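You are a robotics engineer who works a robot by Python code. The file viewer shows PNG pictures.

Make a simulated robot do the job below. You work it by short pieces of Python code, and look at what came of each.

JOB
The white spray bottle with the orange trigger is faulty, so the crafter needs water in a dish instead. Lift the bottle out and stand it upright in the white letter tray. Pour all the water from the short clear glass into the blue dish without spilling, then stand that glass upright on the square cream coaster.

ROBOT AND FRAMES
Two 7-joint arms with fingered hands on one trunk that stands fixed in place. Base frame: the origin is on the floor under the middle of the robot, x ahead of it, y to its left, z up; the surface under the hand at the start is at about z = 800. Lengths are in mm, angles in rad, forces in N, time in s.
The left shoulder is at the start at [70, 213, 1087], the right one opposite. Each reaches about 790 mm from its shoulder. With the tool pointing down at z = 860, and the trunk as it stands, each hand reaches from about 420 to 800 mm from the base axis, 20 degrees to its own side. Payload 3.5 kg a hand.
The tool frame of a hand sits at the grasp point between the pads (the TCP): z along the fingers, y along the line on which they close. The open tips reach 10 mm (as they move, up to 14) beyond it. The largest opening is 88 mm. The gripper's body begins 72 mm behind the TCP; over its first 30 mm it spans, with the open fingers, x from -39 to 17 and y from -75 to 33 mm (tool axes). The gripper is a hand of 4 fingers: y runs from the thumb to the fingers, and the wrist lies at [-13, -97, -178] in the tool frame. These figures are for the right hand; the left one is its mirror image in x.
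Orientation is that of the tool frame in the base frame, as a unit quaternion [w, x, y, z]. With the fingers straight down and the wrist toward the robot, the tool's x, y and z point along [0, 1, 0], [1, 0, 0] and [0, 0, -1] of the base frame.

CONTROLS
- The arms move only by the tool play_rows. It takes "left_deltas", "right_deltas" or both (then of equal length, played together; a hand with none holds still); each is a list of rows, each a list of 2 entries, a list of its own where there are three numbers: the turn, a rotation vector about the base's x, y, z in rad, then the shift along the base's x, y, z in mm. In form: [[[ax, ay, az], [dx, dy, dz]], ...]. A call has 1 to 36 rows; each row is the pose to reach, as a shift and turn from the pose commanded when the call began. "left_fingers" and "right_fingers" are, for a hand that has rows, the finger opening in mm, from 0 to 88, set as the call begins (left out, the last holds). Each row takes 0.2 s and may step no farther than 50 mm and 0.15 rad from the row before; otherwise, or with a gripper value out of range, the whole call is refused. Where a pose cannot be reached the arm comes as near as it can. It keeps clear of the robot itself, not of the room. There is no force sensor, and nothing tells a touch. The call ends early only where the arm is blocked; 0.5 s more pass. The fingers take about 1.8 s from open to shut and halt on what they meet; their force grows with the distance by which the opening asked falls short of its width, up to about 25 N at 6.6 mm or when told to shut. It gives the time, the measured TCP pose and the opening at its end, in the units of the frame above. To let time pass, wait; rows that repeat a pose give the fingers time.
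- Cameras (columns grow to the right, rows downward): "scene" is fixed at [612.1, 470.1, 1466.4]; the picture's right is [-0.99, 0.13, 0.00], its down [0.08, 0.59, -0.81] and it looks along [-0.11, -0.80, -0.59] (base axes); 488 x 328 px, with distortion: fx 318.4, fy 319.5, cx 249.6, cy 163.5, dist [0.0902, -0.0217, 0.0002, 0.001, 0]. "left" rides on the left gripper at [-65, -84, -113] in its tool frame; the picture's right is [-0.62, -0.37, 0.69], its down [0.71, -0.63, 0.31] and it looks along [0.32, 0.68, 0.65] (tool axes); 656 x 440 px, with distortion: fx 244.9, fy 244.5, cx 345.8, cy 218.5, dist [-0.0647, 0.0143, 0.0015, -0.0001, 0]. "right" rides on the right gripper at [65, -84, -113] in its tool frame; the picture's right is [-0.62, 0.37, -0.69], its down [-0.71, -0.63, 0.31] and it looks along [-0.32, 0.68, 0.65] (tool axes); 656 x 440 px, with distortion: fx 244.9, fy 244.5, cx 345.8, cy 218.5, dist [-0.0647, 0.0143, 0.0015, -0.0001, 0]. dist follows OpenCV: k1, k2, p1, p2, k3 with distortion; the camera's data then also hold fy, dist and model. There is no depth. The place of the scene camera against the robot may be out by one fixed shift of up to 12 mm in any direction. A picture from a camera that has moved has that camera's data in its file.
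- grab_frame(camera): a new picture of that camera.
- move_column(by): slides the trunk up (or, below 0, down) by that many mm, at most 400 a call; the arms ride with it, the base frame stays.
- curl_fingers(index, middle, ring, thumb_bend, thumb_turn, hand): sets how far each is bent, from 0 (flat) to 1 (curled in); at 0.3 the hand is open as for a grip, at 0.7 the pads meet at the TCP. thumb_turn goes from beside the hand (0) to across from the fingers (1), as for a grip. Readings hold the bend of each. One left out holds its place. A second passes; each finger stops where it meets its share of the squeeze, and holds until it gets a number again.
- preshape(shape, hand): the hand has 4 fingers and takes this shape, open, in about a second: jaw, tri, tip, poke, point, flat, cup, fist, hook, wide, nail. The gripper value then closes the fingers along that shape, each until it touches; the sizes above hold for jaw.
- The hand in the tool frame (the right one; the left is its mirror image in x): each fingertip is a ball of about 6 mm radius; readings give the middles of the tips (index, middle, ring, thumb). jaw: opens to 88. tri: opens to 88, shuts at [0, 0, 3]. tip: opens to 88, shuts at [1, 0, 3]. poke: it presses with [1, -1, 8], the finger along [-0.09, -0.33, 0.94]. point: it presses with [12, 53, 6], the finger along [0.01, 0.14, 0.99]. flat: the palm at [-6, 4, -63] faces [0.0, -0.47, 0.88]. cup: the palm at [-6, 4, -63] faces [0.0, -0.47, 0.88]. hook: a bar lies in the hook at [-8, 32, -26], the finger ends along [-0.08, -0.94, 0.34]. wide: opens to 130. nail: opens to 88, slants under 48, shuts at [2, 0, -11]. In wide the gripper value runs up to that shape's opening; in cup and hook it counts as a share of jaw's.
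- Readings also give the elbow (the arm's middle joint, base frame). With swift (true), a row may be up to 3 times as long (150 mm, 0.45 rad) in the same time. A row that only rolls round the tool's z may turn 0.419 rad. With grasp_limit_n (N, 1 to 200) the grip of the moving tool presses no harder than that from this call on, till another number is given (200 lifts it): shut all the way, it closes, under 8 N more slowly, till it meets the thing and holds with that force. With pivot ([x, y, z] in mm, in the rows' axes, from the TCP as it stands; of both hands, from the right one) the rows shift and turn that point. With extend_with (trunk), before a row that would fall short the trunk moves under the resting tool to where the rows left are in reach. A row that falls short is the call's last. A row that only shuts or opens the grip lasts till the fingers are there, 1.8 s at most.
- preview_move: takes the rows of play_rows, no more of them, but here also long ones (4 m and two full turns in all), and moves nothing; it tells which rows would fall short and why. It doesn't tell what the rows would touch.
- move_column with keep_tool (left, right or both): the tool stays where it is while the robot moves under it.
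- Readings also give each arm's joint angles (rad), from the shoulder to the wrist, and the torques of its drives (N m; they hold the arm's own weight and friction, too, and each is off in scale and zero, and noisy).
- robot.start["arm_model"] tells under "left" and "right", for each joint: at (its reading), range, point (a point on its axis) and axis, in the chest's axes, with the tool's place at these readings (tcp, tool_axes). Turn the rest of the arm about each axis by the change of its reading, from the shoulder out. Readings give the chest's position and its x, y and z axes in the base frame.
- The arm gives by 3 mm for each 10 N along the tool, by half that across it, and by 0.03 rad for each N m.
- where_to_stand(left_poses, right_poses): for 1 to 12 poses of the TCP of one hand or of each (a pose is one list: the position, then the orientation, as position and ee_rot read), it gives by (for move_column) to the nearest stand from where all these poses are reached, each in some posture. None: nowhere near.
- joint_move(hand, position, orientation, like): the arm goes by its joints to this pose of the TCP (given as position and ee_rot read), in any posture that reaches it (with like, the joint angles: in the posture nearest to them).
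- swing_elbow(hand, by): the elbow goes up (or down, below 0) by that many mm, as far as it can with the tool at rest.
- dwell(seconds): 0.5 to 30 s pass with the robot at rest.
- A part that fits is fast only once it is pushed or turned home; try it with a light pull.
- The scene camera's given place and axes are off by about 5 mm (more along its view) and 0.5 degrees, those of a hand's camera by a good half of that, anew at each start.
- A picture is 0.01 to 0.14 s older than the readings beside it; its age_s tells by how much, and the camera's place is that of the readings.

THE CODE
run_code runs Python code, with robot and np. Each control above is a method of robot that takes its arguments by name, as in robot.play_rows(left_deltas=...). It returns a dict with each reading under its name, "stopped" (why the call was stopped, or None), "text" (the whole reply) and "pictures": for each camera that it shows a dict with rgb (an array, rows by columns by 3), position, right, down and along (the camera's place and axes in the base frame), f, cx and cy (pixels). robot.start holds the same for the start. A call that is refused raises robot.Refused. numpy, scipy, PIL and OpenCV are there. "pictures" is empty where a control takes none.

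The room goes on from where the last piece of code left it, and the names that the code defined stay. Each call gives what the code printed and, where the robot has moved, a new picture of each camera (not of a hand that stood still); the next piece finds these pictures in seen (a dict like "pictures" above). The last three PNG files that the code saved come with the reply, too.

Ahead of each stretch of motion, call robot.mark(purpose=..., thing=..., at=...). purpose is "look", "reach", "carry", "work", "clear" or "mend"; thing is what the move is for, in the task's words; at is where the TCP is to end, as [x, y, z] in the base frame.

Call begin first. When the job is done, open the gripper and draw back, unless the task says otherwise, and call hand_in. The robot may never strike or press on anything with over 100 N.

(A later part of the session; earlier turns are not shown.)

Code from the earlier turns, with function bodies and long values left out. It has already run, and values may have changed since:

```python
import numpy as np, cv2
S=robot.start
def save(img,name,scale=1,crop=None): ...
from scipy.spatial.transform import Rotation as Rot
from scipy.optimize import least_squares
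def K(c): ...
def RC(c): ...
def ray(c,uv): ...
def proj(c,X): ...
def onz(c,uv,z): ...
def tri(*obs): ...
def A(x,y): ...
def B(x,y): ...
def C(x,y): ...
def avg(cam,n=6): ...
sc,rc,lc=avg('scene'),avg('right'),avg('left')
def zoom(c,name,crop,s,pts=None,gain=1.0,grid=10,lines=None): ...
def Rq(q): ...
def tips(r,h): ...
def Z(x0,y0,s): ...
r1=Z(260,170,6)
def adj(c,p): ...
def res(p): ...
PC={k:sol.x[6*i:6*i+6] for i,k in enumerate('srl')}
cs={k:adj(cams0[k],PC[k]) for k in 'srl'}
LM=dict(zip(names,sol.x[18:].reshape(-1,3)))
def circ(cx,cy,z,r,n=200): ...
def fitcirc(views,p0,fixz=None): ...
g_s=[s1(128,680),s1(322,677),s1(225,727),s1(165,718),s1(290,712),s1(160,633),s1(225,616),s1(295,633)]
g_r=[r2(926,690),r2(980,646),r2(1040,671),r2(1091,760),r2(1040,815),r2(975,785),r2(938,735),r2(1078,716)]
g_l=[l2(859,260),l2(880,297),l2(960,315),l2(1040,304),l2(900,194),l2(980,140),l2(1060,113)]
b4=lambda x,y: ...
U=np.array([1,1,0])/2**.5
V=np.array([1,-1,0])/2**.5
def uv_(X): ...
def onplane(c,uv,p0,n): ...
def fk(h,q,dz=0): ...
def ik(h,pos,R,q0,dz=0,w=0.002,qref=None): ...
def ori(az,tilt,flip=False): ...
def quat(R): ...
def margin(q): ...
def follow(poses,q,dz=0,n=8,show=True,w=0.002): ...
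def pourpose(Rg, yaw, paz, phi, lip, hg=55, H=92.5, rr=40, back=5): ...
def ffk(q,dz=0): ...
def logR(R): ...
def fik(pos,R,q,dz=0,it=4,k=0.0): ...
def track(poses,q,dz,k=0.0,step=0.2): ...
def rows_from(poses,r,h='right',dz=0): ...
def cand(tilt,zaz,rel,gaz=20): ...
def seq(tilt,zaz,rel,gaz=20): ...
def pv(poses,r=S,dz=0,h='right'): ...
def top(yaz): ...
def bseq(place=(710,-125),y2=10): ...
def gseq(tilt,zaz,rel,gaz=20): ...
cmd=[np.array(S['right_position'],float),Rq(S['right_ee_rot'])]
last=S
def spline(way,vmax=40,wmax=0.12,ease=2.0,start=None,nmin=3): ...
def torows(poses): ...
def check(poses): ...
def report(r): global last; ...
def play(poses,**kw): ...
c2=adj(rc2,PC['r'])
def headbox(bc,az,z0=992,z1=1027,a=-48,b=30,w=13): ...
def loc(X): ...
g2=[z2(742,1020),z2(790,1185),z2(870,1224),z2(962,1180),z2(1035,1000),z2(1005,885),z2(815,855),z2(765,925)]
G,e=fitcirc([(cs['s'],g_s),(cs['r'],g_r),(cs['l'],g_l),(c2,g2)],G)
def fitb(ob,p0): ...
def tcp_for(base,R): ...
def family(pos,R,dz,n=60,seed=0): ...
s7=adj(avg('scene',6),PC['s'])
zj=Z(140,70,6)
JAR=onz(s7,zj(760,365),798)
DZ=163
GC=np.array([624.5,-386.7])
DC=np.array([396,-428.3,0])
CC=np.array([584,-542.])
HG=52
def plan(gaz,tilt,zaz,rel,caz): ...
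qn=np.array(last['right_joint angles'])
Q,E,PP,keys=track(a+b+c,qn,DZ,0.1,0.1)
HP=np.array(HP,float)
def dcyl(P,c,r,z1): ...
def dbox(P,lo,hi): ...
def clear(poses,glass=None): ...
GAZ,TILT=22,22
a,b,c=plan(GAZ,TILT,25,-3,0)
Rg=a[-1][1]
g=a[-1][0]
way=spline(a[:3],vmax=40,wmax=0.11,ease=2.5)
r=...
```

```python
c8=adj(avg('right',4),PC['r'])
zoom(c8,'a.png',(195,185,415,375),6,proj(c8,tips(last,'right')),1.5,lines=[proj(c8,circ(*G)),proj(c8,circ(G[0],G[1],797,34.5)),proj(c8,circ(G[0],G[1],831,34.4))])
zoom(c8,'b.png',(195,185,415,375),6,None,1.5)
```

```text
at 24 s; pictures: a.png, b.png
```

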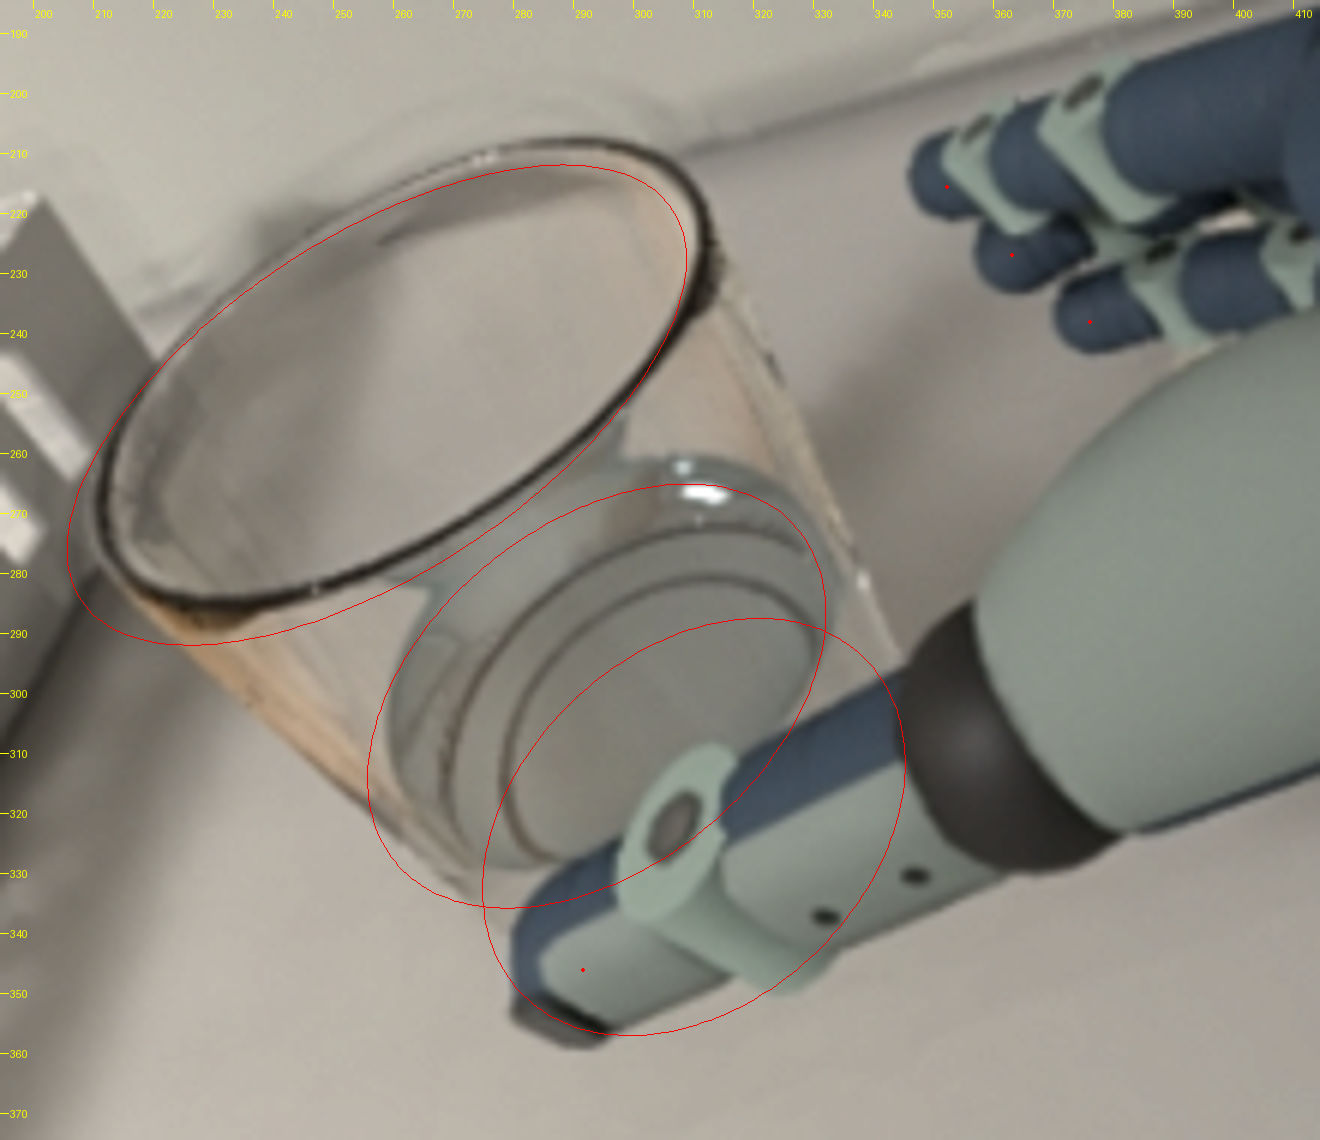

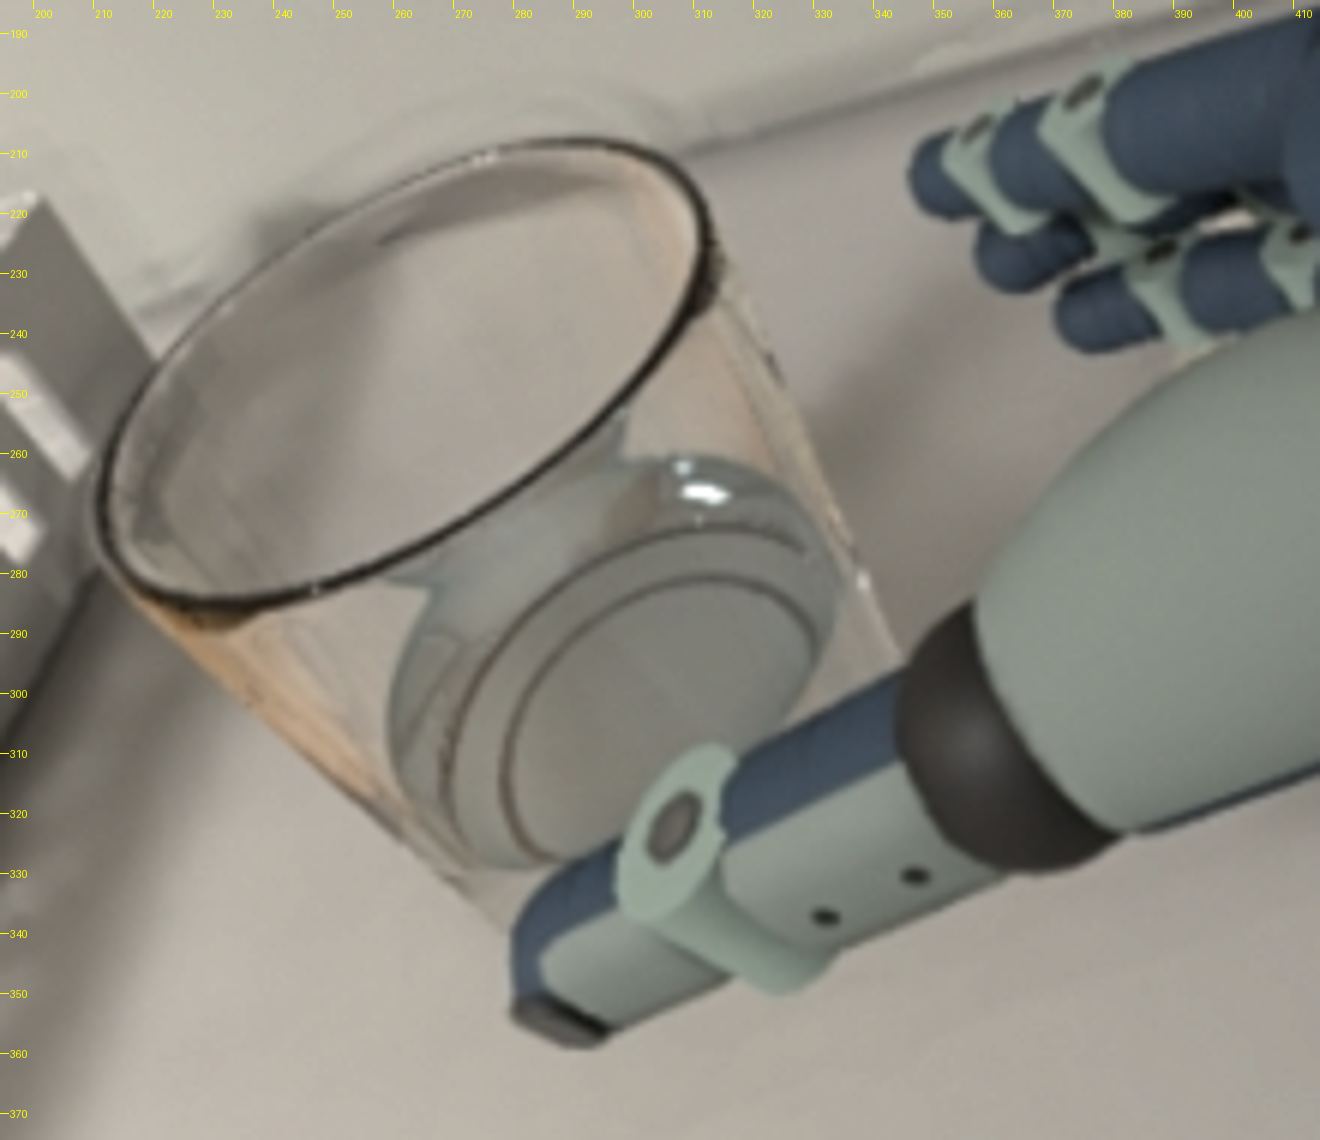

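```python
def cam_in_tool(c,r):
    R=Rq(r['right_ee_rot']); return R.T@(np.array(c['position'])-r['right_position']), (RC(c)@R)
raw8=robot.grab_frame(camera='right')
print({k:v for k,v in raw8.items() if k!='pictures'})
for c,r in [(rc,S),(raw8['pictures']['right'],last),(seen['right'],last)]:
    p,M=cam_in_tool(c,r); print(p,np.round(M,4).tolist())
z8=Z(195,185,6)
g8=[z8(103,500),z8(130,410),z8(220,305),z8(340,218),z8(480,157),z8(580,143),z8(670,172),z8(704,240),z8(670,345),z8(570,450),z8(440,537),z8(315,588),z8(210,603),z8(130,578)]
for rr in [38,38.5,39,39.5]:
    def rs(p): 
        P=proj(c8,circ(p[0],p[1],p[2],rr,3000)); return [np.linalg.norm(P-uv,axis=1).min() for uv in g8]
    s=least_squares(rs,[626,-389,890],diff_step=1e-4); print(rr,s.x,np.round(s.fun,1))
G2,e=fitcirc([(cs['s'],g_s),(cs['r'],g_r),(cs['l'],g_l),(c2,g2),(c8,g8)],G); print('glass',G2,e)
print(proj(c8,[LM['trBR'],LM['trBR2']]),z8(35,195))
```

```text
{'stopped': None, 'text': 'taken', 'taken': ''}
[  64.6   -85.22 -113.66] [[-0.6198, 0.3676, -0.6933], [-0.7152, -0.6282, 0.3063], [-0.3229, 0.6857, 0.6523]]
[  65.46  -83.4  -113.09] [[-0.6216, 0.3655, -0.6928], [-0.7122, -0.632, 0.3056], [-0.3262, 0.6834, 0.6531]]
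[  65.46  -83.4  -113.09] [[-0.6216, 0.3655, -0.6928], [-0.7122, -0.632, 0.3056], [-0.3262, 0.6834, 0.6531]]
38 [ 622.54 -390.42  892.06] [0.6 0.5 0.5 0.5 0.5 0.  0.9 0.1 0.9 0.2 0.1 0.1 0.  0.1]
38.5 [ 624.65 -390.8   890.89] [0.6 0.5 0.5 0.5 0.5 0.  0.9 0.1 0.9 0.2 0.1 0.1 0.  0. ]
39 [ 626.71 -391.18  889.75] [0.6 0.5 0.5 0.5 0.5 0.  0.9 0.  0.9 0.2 0.1 0.1 0.  0.1]
39.5 [ 628.69 -391.57  888.65] [0.6 0.5 0.5 0.5 0.4 0.  0.9 0.1 0.9 0.2 0.1 0.1 0.  0.1]
glass [ 624.7  -389.32  890.55   38.54] [ 0.79  0.11  0.58  0.75  0.6   0.17 -0.14 -0.71  1.43  0.63  0.42 -0.01 -0.08  0.27  0.54  0.29  2.26  3.07  2.14  1.96 -1.1  -1.04 -1.26  0.7
 -1.84 -2.62 -2.    0.15  0.79  2.51  1.92 -1.96  0.08  0.62  1.    1.39  1.37  1.    1.27  1.2  -0.2  -1.09 -1.68 -2.16 -2.72]
[[198.76 219.55]
 [184.01 223.39]] (200.33333333333334, 217.0)
at 24 s; pictures: none, as the robot has not moved
```

```python
CT_p,CT_R=cam_in_tool(cs['r'],S)
def handcam(c,r=None,pose=None):
    p,R=(np.array(r['right_position']),Rq(r['right_ee_rot'])) if pose is None else pose
    c=dict(c); c['position']=p+R@CT_p; c['right'],c['down'],c['along']=CT_R@R.T; return c
c8=handcam(c8,last)
def rs(p): 
    P=proj(c8,circ(p[0],p[1],p[2],38.7,3000)); return [np.linalg.norm(P-uv,axis=1).min() for uv in g8]
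s=least_squares(rs,[626,-389,890],diff_step=1e-4); print(s.x,proj(c8,tips(last,'right')))
err=np.array(last['right_position'])-cmd[0]
zh=Rg[:,2]*[1,1,0]; zh/=np.linalg.norm(zh)
g=np.r_[s.x[:2],797+HG]+4*zh-err*[.7,.7,.7]
print(g,err)
way=spline([(g-25*Rg[:,2],Rg),(g,Rg)],vmax=16,ease=1.5); print(len(way),check(way))
r=play(way)
c9=handcam(avg('right',3),last)
zoom(c9,'a.png',(215,165,435,375),6,proj(c9,tips(last,'right')),1.5,lines=[proj(c9,circ(*s.x,38.7))])
```

```text
[ 623.84 -389.83  890.44] [[352.06 214.59]
 [362.81 225.99]
 [375.73 237.09]
 [291.39 342.68]]
[ 628.34 -388.53  848.26] [-1.13  0.28  1.05]
6 ok
t 25.4 stopped None pos [626.1, -389.1, 849.2] dpos [-2.24 -0.57  0.94] drot [-0.004, 0.002, -0.005] w 87.1
 q [1.312, 0.637, 0.41, 1.15, -0.482, 0.897, 0.569] elbow [298.0, -375.6, 1166.2] u -55 chest [3.4, -2.1, 1251.8]
 tips [[5.3, 49.3, 3.2], [-8.5, 49.7, 3.8], [-22.4, 50.0, 1.2], [0.0, -50.2, 1.2]] tau [12.25, 1.51, 2.51, -1.97, -0.67, 0.31, -0.02]
at 25 s; pictures: scene, right, a.png
```

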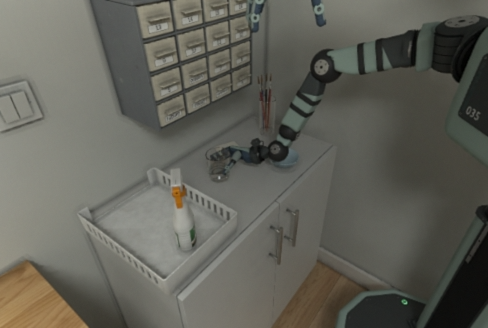

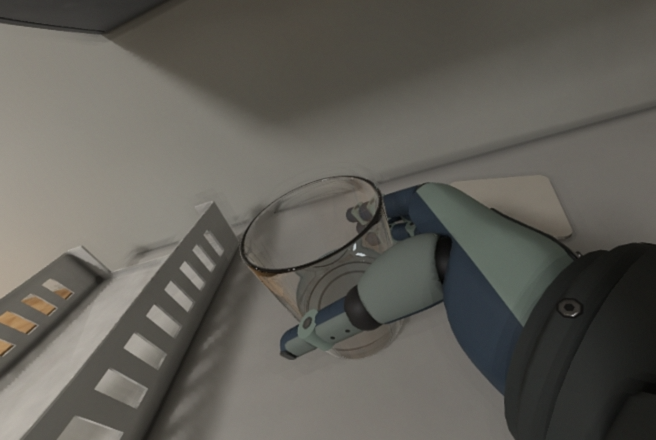

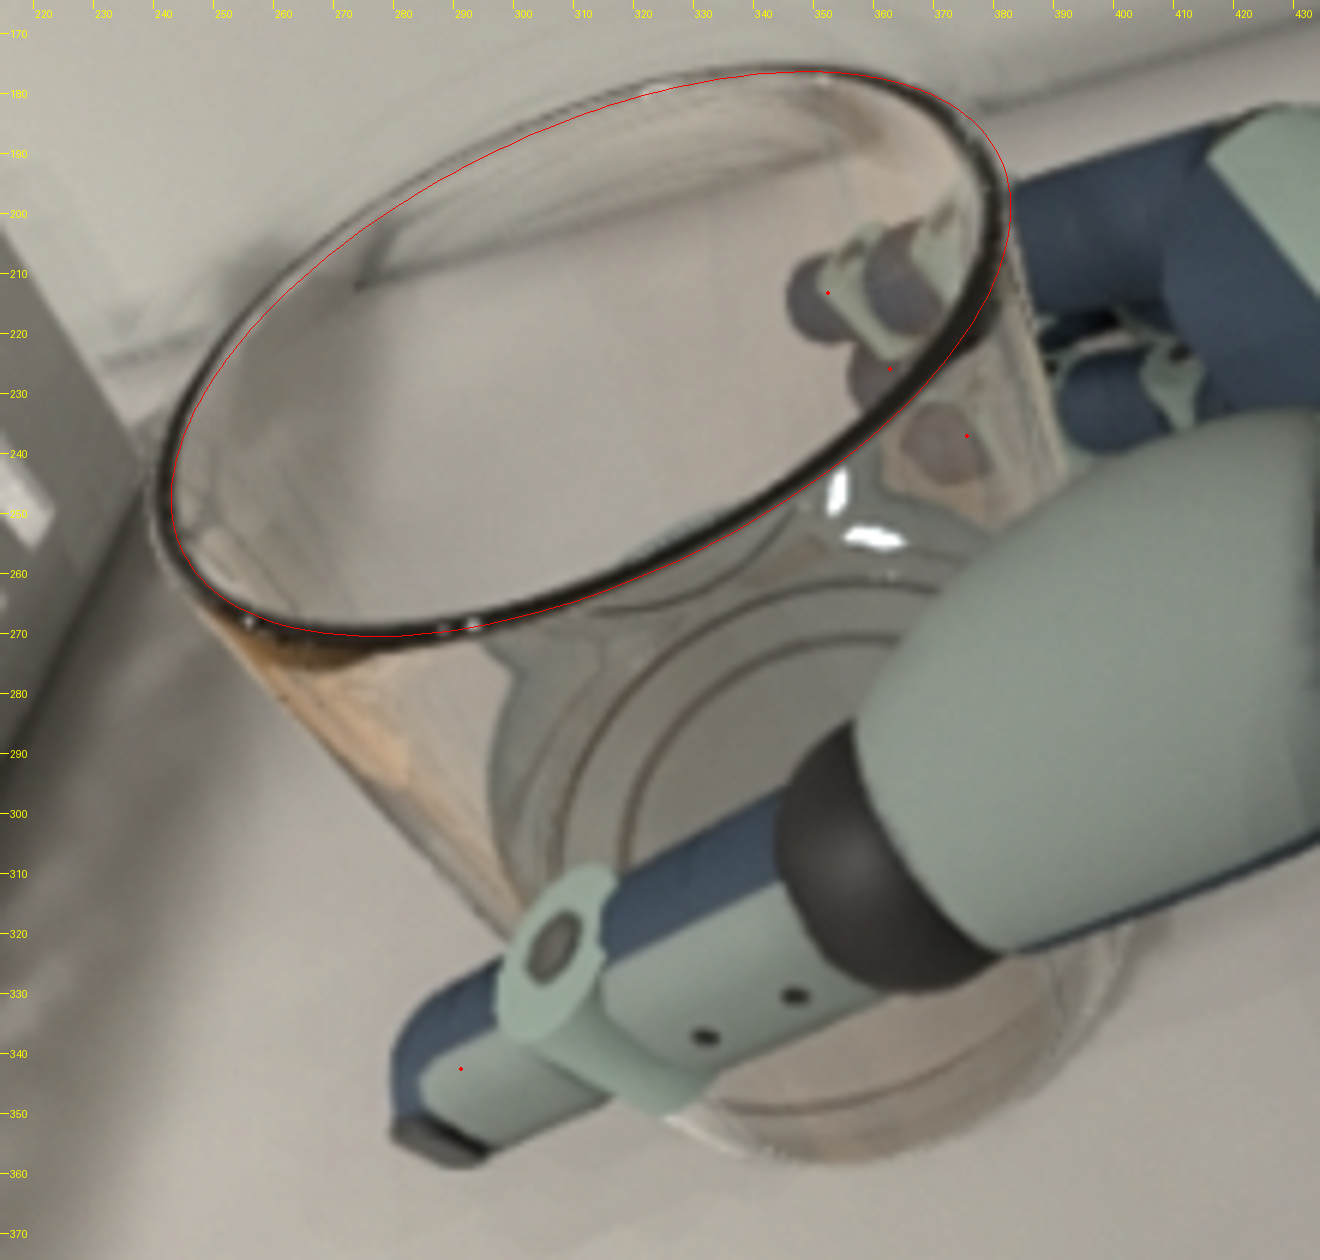

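```python
from scipy.ndimage import map_coordinates, gaussian_filter
def toolcam(c): return handcam(c,pose=(np.zeros(3),np.eye(3)))
def ring(c0,n,r,N=120):
    n=np.array(n,float); n/=np.linalg.norm(n); a=np.cross(n,[0,1,0.]); a/=np.linalg.norm(a); b=np.cross(n,a)
    t=np.linspace(0,2*np.pi,N,endpoint=False); return np.array(c0)+r*(np.outer(np.cos(t),a)+np.outer(np.sin(t),b))
RR=38.7
def fitrim(c,c0,n0,search=5,iters=3):
    tc=toolcam(c); gr=gaussian_filter(c['rgb'].astype(float).mean(2),0.6)
    c0=np.array(c0,float); n0=np.array(n0,float)
    for it in range(iters):
        P=proj(tc,ring(c0,n0,RR)); T=np.roll(P,-1,0)-np.roll(P,1,0); N=np.c_[T[:,1],-T[:,0]]; N/=np.linalg.norm(N,axis=1)[:,None]
        s=np.arange(-search,search+.01,.1); pts=[];NN=[];idx=[]
        f=lambda i,o: map_coordinates(gr,[P[i,1]+N[i,1]*(s+o),P[i,0]+N[i,0]*(s+o)],order=1)
        for i in range(len(P)):
            sc_=np.minimum(f(i,-2.5),f(i,2.5))-f(i,0); j=sc_.argmax()
            if sc_[j]>5 and 0<j<len(s)-1: pts.append(P[i]+N[i]*s[j]); NN.append(N[i]); idx.append(i)
        pts=np.array(pts);NN=np.array(NN)
        def mk(p): return c0+p[:3], Rot.from_rotvec([0,p[3],0]).as_matrix()@Rot.from_rotvec([0,0,p[4]]).as_matrix()@n0
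        rs=lambda p:((proj(tc,ring(*mk(p),RR))[idx]-pts)*NN).sum(1)
        so=least_squares(rs,np.zeros(5),loss='cauchy',f_scale=.4,x_scale=[1,1,1,.02,.02]); c0,n0=mk(so.x); search=max(2,search*.6)
    return c0,n0/np.linalg.norm(n0),len(pts),np.median(np.abs(so.fun))
Rm=Rq(last['right_ee_rot']); pm=np.array(last['right_position'])
rim0=fitrim(c9,Rm.T@(s.x-pm),Rm.T@[0,0,1.]); print('before',rim0[0],rim0[1].round(3).tolist(),rim0[2:],'world',pm+Rm@rim0[0],(Rm@rim0[1]).round(3).tolist())
r=play([tuple(cmd)],right_fingers=0)
c10=handcam(avg('right',3),last); Rm=Rq(last['right_ee_rot']); pm=np.array(last['right_position'])
rim1=fitrim(c10,*rim0[:2],search=8,iters=4); print('after',rim1[0],rim1[1].round(3).tolist(),rim1[2:],'world',pm+Rm@rim1[0],(Rm@rim1[1]).round(3).tolist())
zoom(c10,'a.png',(215,165,435,375),6,proj(toolcam(c10),np.vstack([ring(*rim1[:2],RR),last['right_fingertips']])),1.5)
zoom(c10,'b.png',(400,150,600,260),6,None,1.5)
```

```text
before [ 37.8    0.43 -15.86] [0.921, -0.012, -0.39] (117, np.float64(0.29692252751742726)) world [ 625.85 -389.55  890.19] [-0.018, 0.008, 1.0]
t 26.1 stopped None pos [626.5, -389.0, 849.4] dpos [-1.84 -0.47  1.14] drot [-0.005, 0.004, -0.003] w 78.2
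 q [1.312, 0.637, 0.41, 1.15, -0.48, 0.897, 0.569] elbow [298.0, -375.6, 1166.2] u -55 chest [3.6, -2.1, 1251.8]
 tips [[5.2, 48.6, 2.0], [-9.7, 42.9, 2.9], [-22.6, 44.6, 0.1], [-0.1, -48.2, 2.0]] tau [11.85, 1.87, 2.38, -2.34, -0.8, 0.25, 0.01]
after [ 37.98   0.51 -15.65] [0.922, -0.012, -0.387] (115, np.float64(0.2713823873387497)) world [ 626.58 -389.37  890.48] [-0.013, 0.011, 1.0]
at 26 s; pictures: scene, right, a.png, b.png
```

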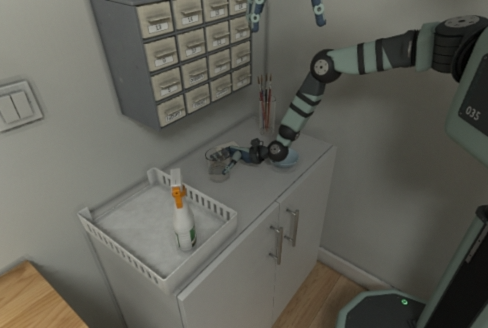

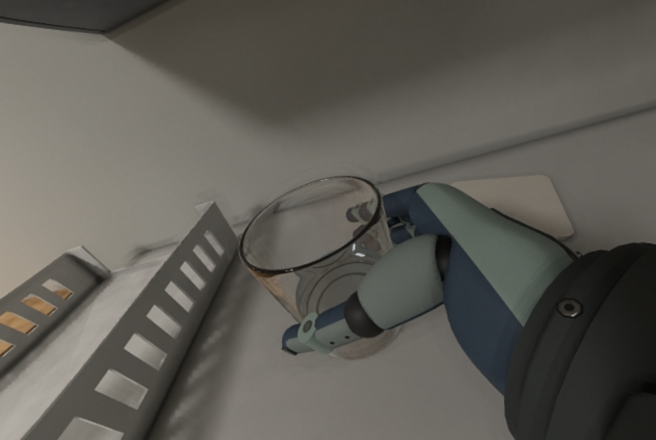

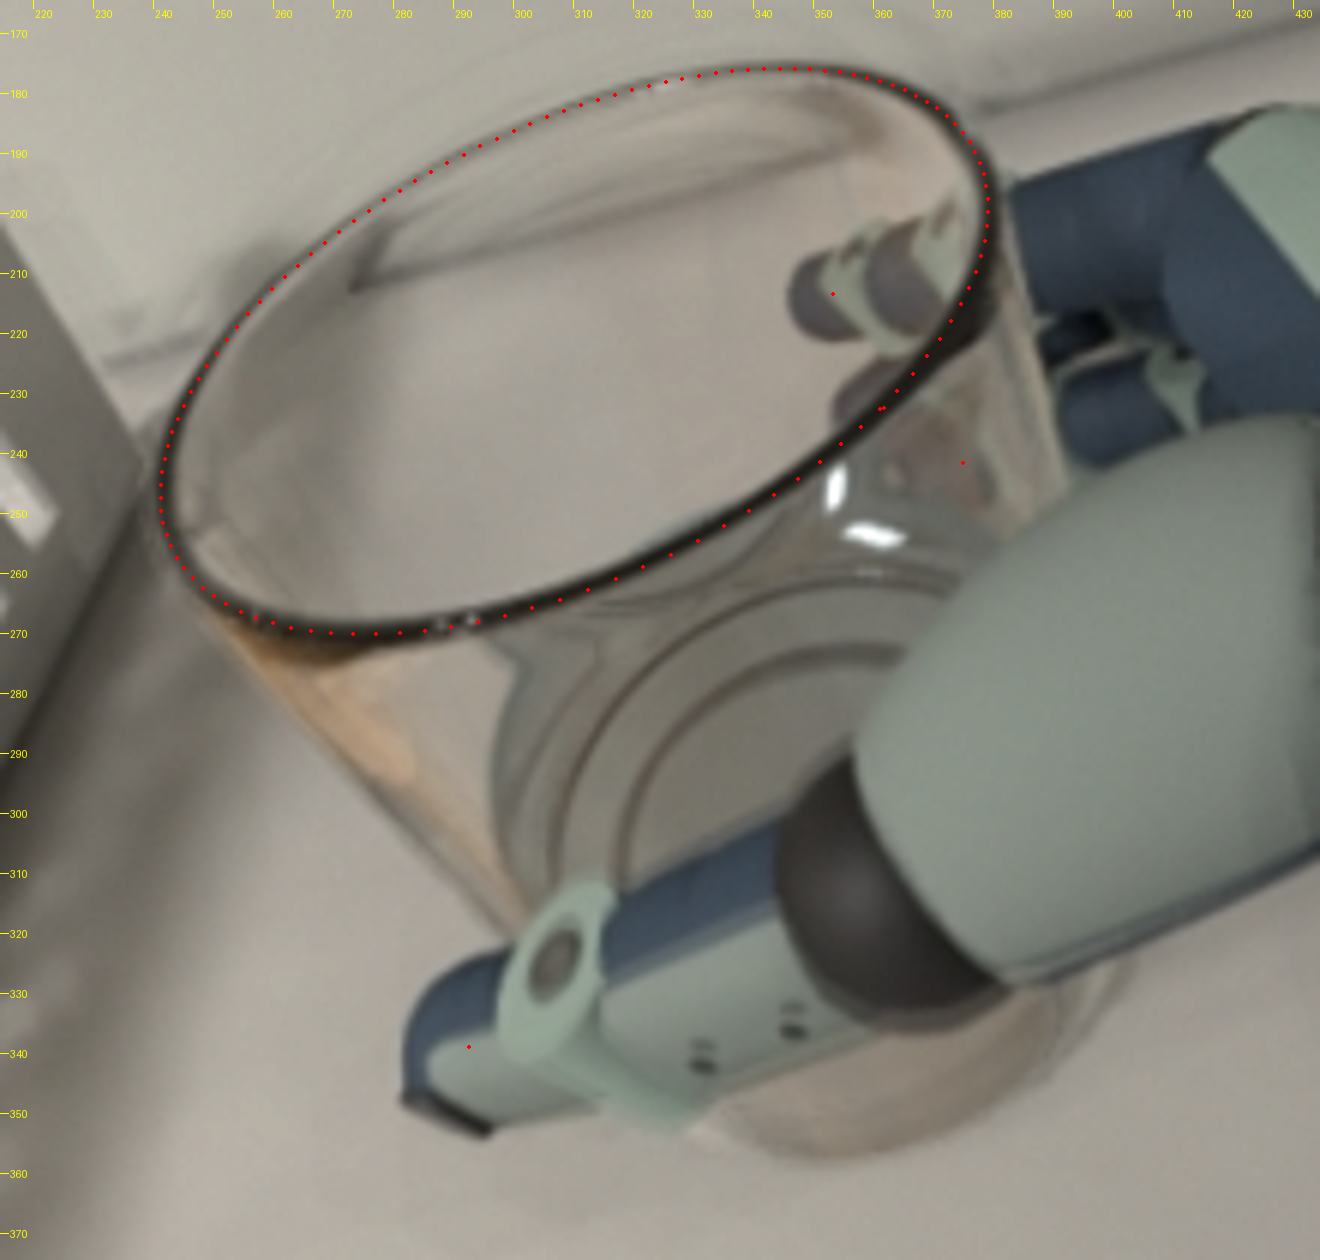

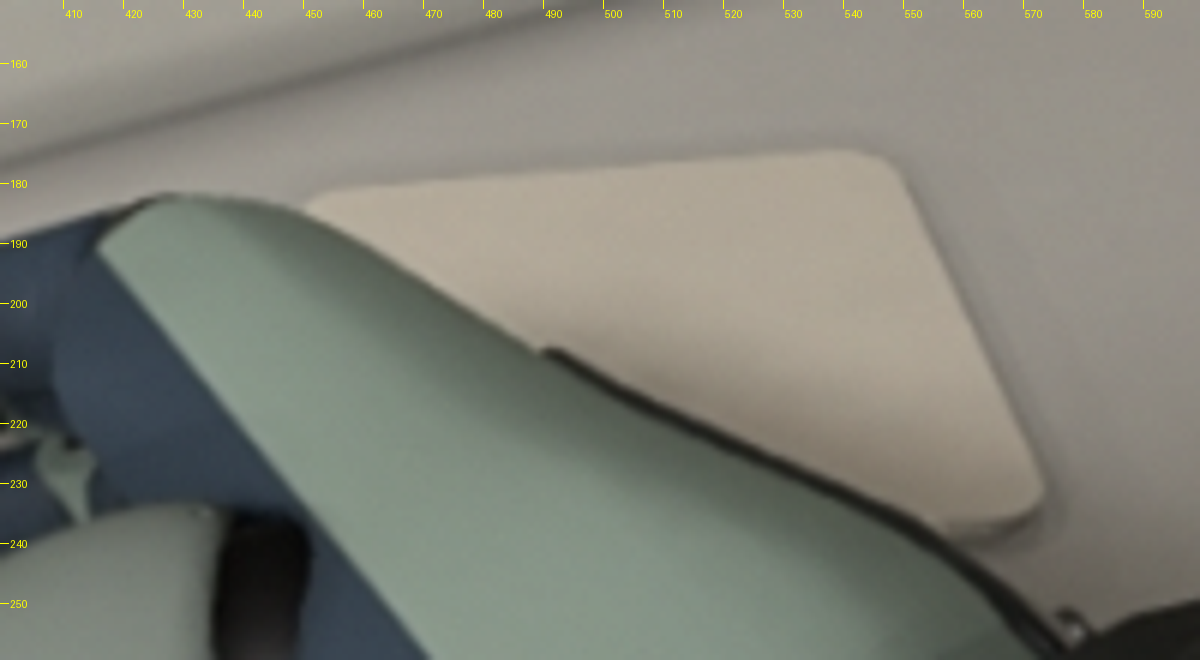

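```python
r=robot.dwell(seconds=0.5); report(r); print(r['right_bend'])
c10=handcam(avg('right',3),last); Rm=Rq(last['right_ee_rot']); pm=np.array(last['right_position'])
rim1=fitrim(c10,*rim0[:2],search=8,iters=4); print('after',rim1[0],rim1[1].round(3).tolist(),rim1[2:],'world',pm+Rm@rim1[0],(Rm@rim1[1]).round(3).tolist())
zoom(c10,'a.png',(215,165,435,375),6,proj(toolcam(c10),np.vstack([ring(*rim1[:2],RR),last['right_fingertips']])),1.5)
zk=Z(400,150,6)
for nm,p,q in [('C',zk(888,150),r1(388,272)),('A',zk(1058,512),r1(354,464))]: print(nm,tri((c10,p),(cs['r'],q)),onz(c10,p,801))
s10=adj(avg('scene',6),PC['s']); zoom(s10,'b.png',(195,125,295,195),12,None,1.5)
```

```text
t 27.0 stopped None pos [626.1, -388.7, 849.1] dpos [-2.24 -0.17  0.84] drot [-0.002, 0.004, -0.004] w 73.6
 q [1.311, 0.637, 0.41, 1.15, -0.48, 0.895, 0.569] elbow [298.0, -375.6, 1166.2] u -55 chest [3.2, -2.2, 1251.8]
 tips [[4.3, 44.0, 4.4], [-8.7, 38.0, 3.1], [-23.3, 38.5, 0.0], [0.1, -43.4, 2.9]] tau [12.07, 2.0, 2.66, -2.81, -0.63, 0.46, -0.03]
[0.34, 0.41, 0.4, 0.37, 0.98]
after [ 38.34  -0.44 -14.79] [0.921, -0.014, -0.389] (113, np.float64(0.37057932752844064)) world [ 626.71 -387.96  890.19] [-0.016, 0.009, 1.0]
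C (array([ 559.92, -532.5 ,  861.13]), [21.5, 21.5]) [ 557.35 -603.26  801.  ]
A (array([ 541.14, -584.13,  782.8 ]), [30.9, 30.9]) [ 523.23 -522.44  801.  ]
at 27 s; pictures: scene, a.png, b.png
```

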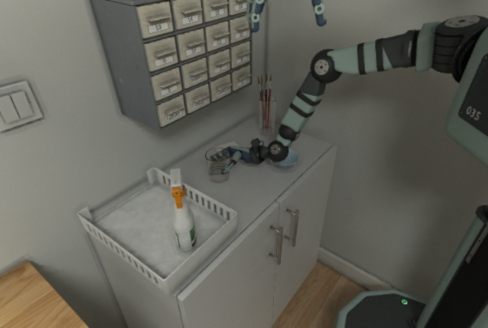

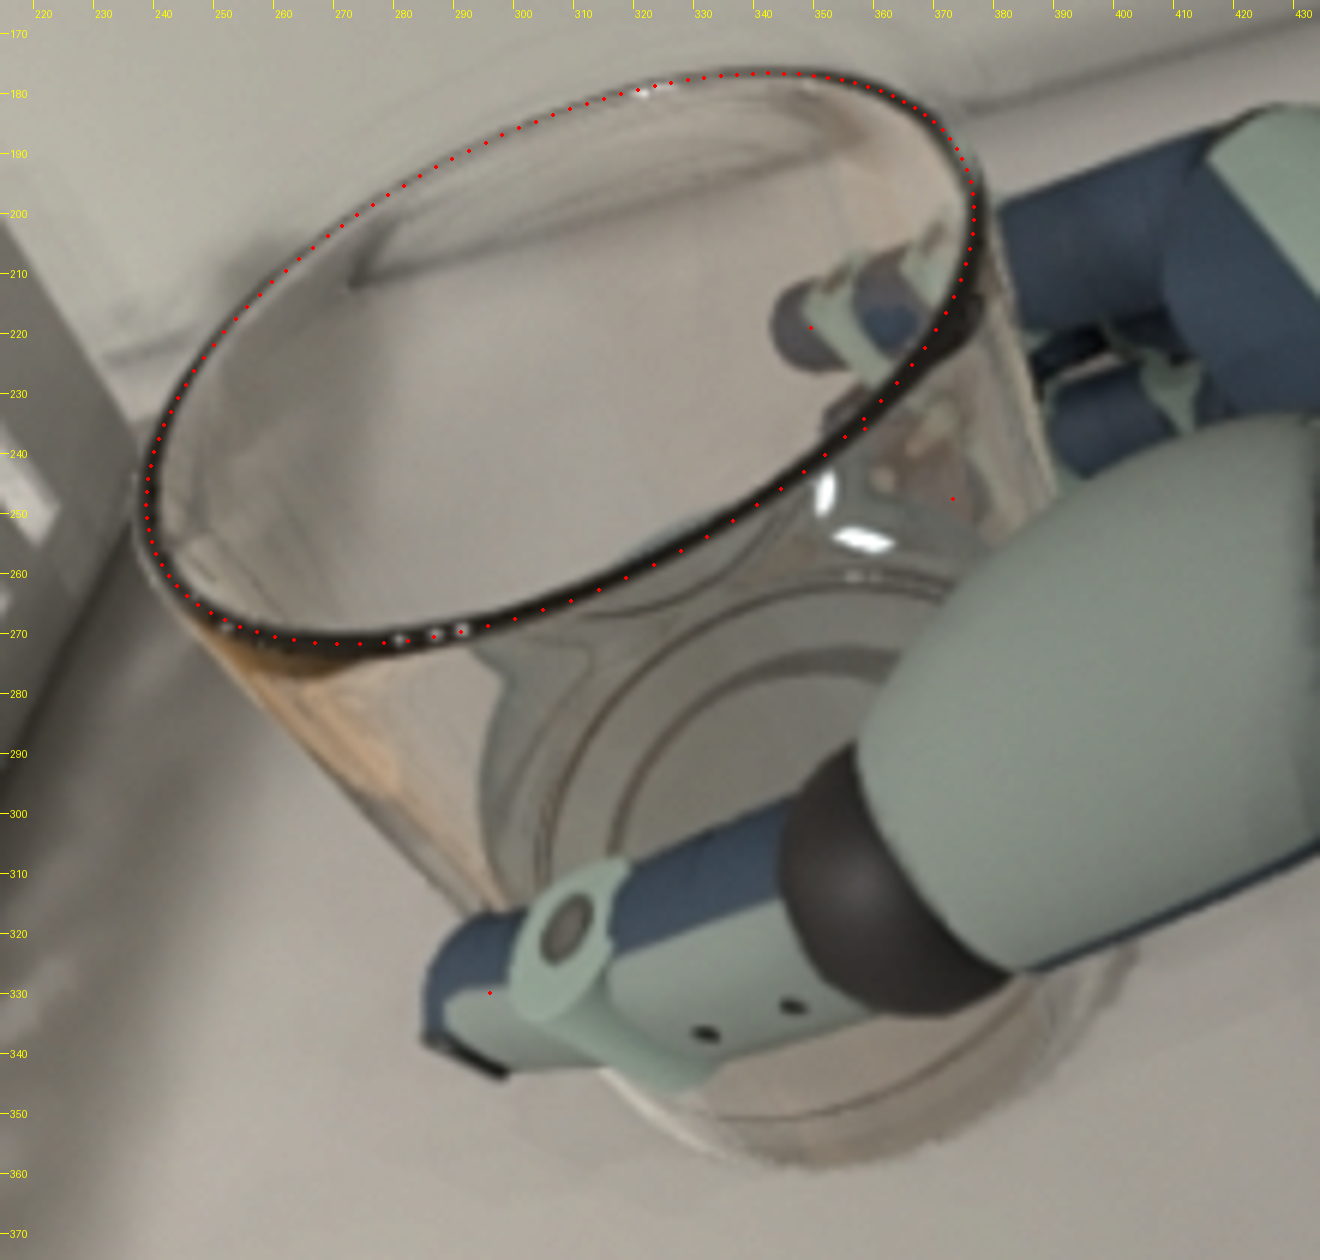

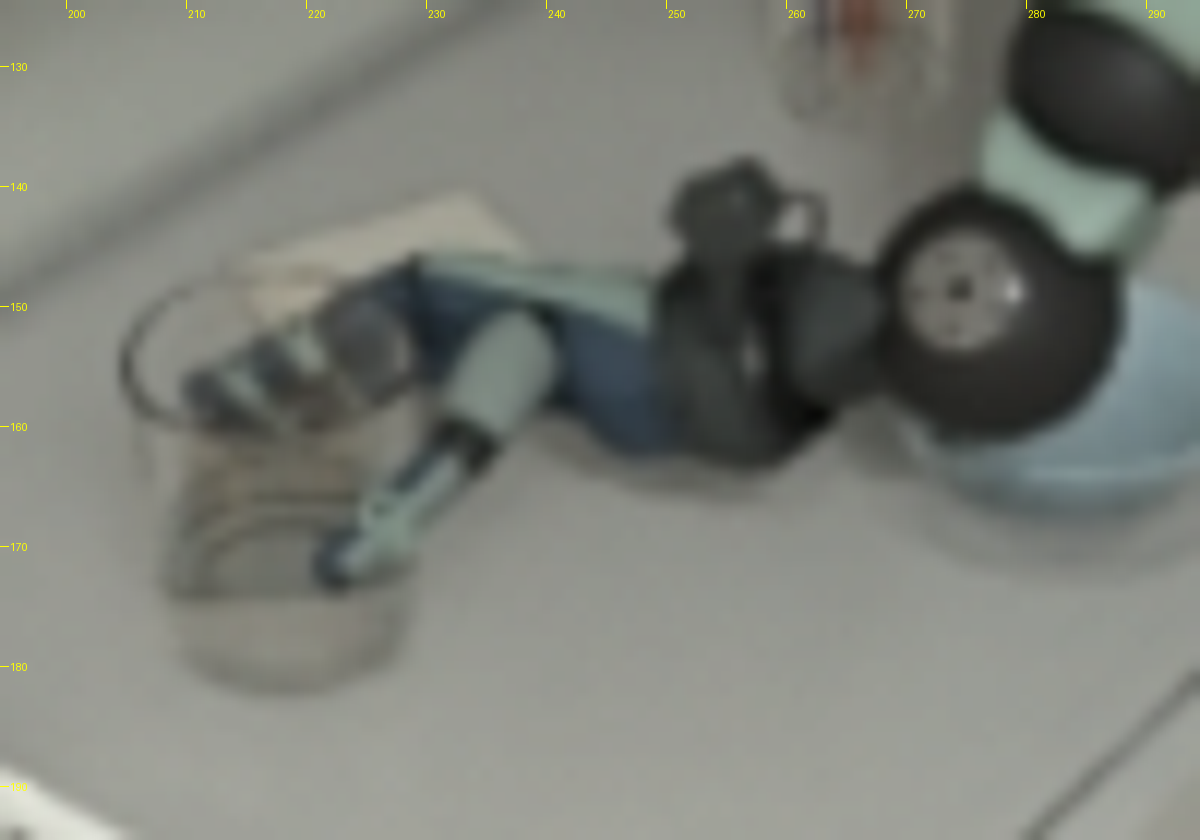

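```python
HGL=93.0
ax_ref=Rm.T@np.array([0,0,1.]); n_ref=rim1[1].copy(); rim_ref=rim1[0].copy()
ax_t=ax_ref.copy(); rim_t=rim1[0].copy(); Rup=cmd[1].copy(); z_grasp=pm[2]
print(ax_t,rim_t)
PAZ=22; pdir=np.array([np.cos(np.radians(PAZ)),np.sin(np.radians(PAZ)),0])
def align(a,b):
    v=np.cross(a,b); s=np.linalg.norm(v); return np.eye(3) if s<1e-9 else Rot.from_rotvec(v/s*np.arctan2(s,a@b)).as_matrix()
def upright(az):
    R=ori(az,TILT); return align(R@ax_t,np.array([0,0,1.]))@R
def lippose(phi,b,zl,az=24,side=0):
    Rt=Rot.from_rotvec(np.cross([0,0,1],pdir)*np.radians(phi)).as_matrix(); R=Rt@upright(az)
    rimc=DC*[1,1,0]+b*pdir+side*np.cross([0,0,1],pdir)+[0,0,zl]-Rt@pdir*39
    return rimc-R@rim_t,R
def basepose(base,az):
    R=upright(az); return np.array(base,float)+[0,0,HGL]-R@rim_t,R
def glassclear(poses):
    o=[]
    for p,R in poses:
        P=np.vstack([ring(rim_t-ax_t*h,ax_t,40-5.5*h/HGL,36) for h in np.linspace(0,HGL,14)])@R.T+p
        o.append((round(float(dcyl(P,DC,54,834).min())),round(float(P[:,2].min()-797)),round(float(np.degrees(np.arccos((R@ax_t)[2]))))))
    return o
w1=spline([(cmd[0]+[-3,-1,25],cmd[1]),(cmd[0]+[-45,-10,55],cmd[1]),basepose((500,-415,860),24)],vmax=22,wmax=.08,ease=3)
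w2=spline([lippose(15,55,945),lippose(32,8,922),lippose(46,-13,888)],vmax=24,wmax=.07,ease=2.5,start=w1[-1])
w3=[lippose(f,-13,z) for f,z in [(55,873),(65,863),(75,856),(90,850),(108,850)]]
print(len(w1),len(w2),check(w1+w2[::2]+w3)); print(glassclear(w1+w2+w3)); print(clear(w1+w2+w3))
if check(w1)=='ok':
    robot.mark(purpose='carry',thing='short clear glass',at=w2[-1][0].tolist())
    r=play(w1)
    c11=handcam(avg('right',2),last); Rm=Rq(last['right_ee_rot']); pm=np.array(last['right_position'])
    rim2=fitrim(c11,*rim1[:2],search=8,iters=4); print('lifted',rim2[0],rim2[1].round(3).tolist(),rim2[2:],'world',pm+Rm@rim2[0],(Rm@rim2[1]).round(3).tolist())
    zoom(c11,'a.png',(215,165,435,375),6,proj(toolcam(c11),np.vstack([ring(*rim2[:2],RR),last['right_fingertips']])),1.5)
```

```text
[ 0.93  0.   -0.38] [ 38.34  -0.44 -14.79]
11 15 ok
[(146, 3, 0), (145, 13, 0), (142, 29, 0), (128, 43, 0), (110, 52, 0), (91, 57, 0), (72, 60, 0), (54, 62, 0), (40, 63, 0), (33, 63, 0), (31, 63, 0), (29, 63, 1), (28, 63, 2), (29, 62, 5), (27, 62, 9), (23, 60, 12), (22, 59, 16), (20, 57, 20), (17, 54, 24), (15, 52, 28), (12, 49, 31), (9, 46, 35), (12, 41, 39), (14, 35, 43), (14, 31, 45), (13, 30, 46), (11, 26, 55), (11, 31, 65), (12, 39, 75), (15, 52, 90), (15, 52, 108)]
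{'bottle': 185, 'dish': 28, 'jar': 119, 'org': 102, 'top': 24, 'tray': 117, 'back': 126, 'side': 148}
t 29.7 stopped None pos [498.1, -416.2, 912.9] dpos [-1.32 -0.43  0.99] drot [-0.0, 0.004, 0.001] w 73.8
 q [1.548, 0.759, -0.141, 1.684, -1.335, 1.04, 0.035] elbow [282.5, -417.1, 1216.4] u -95 chest [4.3, -2.8, 1251.1]
 tips [[4.8, 43.2, 4.4], [-10.3, 38.3, 3.6], [-22.3, 36.9, 0.1], [-1.5, -43.5, 2.0]] tau [10.01, 0.45, 0.99, -1.25, -1.68, 0.34, 0.07]
lifted [ 39.57  -4.61 -15.66] [0.95, -0.004, -0.314] (70, np.float64(0.2389218783042149)) world [ 496.86 -411.74  955.45] [0.066, 0.033, 0.997]
at 30 s; pictures: scene, right, a.png
```

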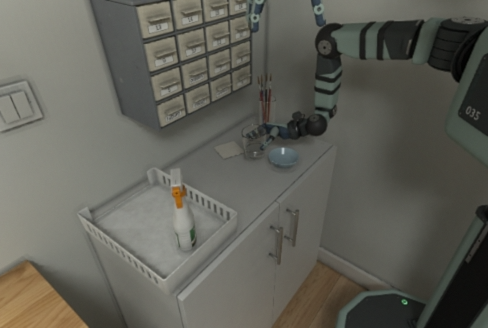

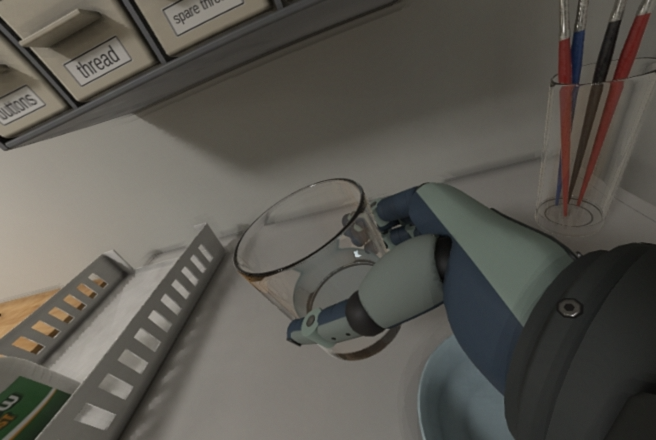

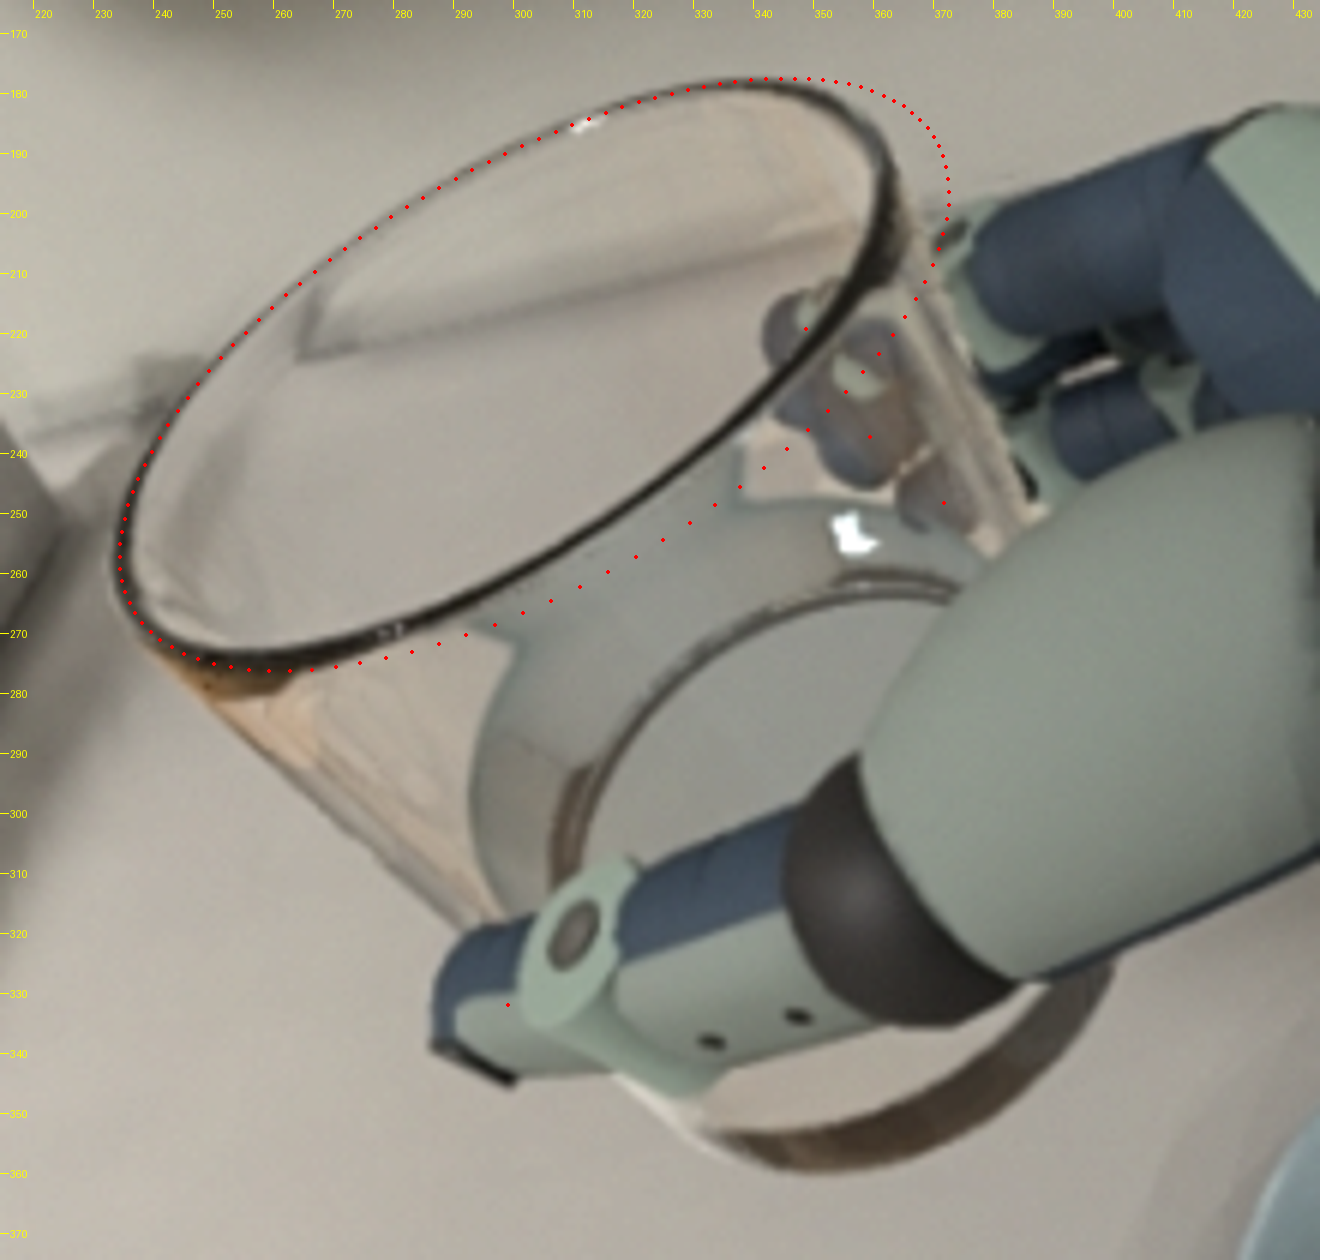

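```python
def bestrim(c,c0,n0,angs=(-12,-6,0,6,12,18)):
    best=None; base=np.array(c0)-np.array(n0)*45
    for a in angs:
        n=Rot.from_euler('y',-a,degrees=True).as_matrix()@n0
        try: f=fitrim(c,base+45*n,n,search=8,iters=5)
        except Exception as e: continue
        sc_=f[2]-40*f[3]
        if best is None or sc_>best[0]: best=(sc_,f)
    return best[1]
def showrim(c,f,name='a.png'):
    Rm=Rq(last['right_ee_rot']); pm=np.array(last['right_position'])
    print('rim tool',f[0],f[1].round(3).tolist(),f[2],round(f[3],2),'turned in hand %.1f deg'%np.degrees(np.arccos(f[1]@n_ref)),'world',pm+Rm@f[0],(Rm@f[1]).round(3).tolist())
    zoom(c,name,(195,145,435,385),5,proj(toolcam(c),np.vstack([ring(*f[:2],RR),last['right_fingertips']])),1.5)
rim2=bestrim(c11,*rim1[:2]); showrim(c11,rim2)
c12=handcam(avg('right',2),last); showrim(c12,bestrim(c12,*rim2[:2]),'c.png')
s11=adj(avg('scene',6),PC['s']); zoom(s11,'b.png',(225,105,325,175),12,proj(s11,ring(*rim2[:2],RR)@Rm.T+pm),1.5)
```

```text
rim tool [39.62 -1.32 -7.43] [0.958, -0.024, -0.285] 114 0.37 turned in hand 6.3 deg world [ 505.16 -411.64  952.34] [0.085, 0.063, 0.994]
rim tool [39.62 -1.34 -7.53] [0.958, -0.024, -0.285] 112 0.33 turned in hand 6.4 deg world [ 505.07 -411.65  952.39] [0.085, 0.063, 0.994]
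at 30 s; pictures: a.png, c.png, b.png
```

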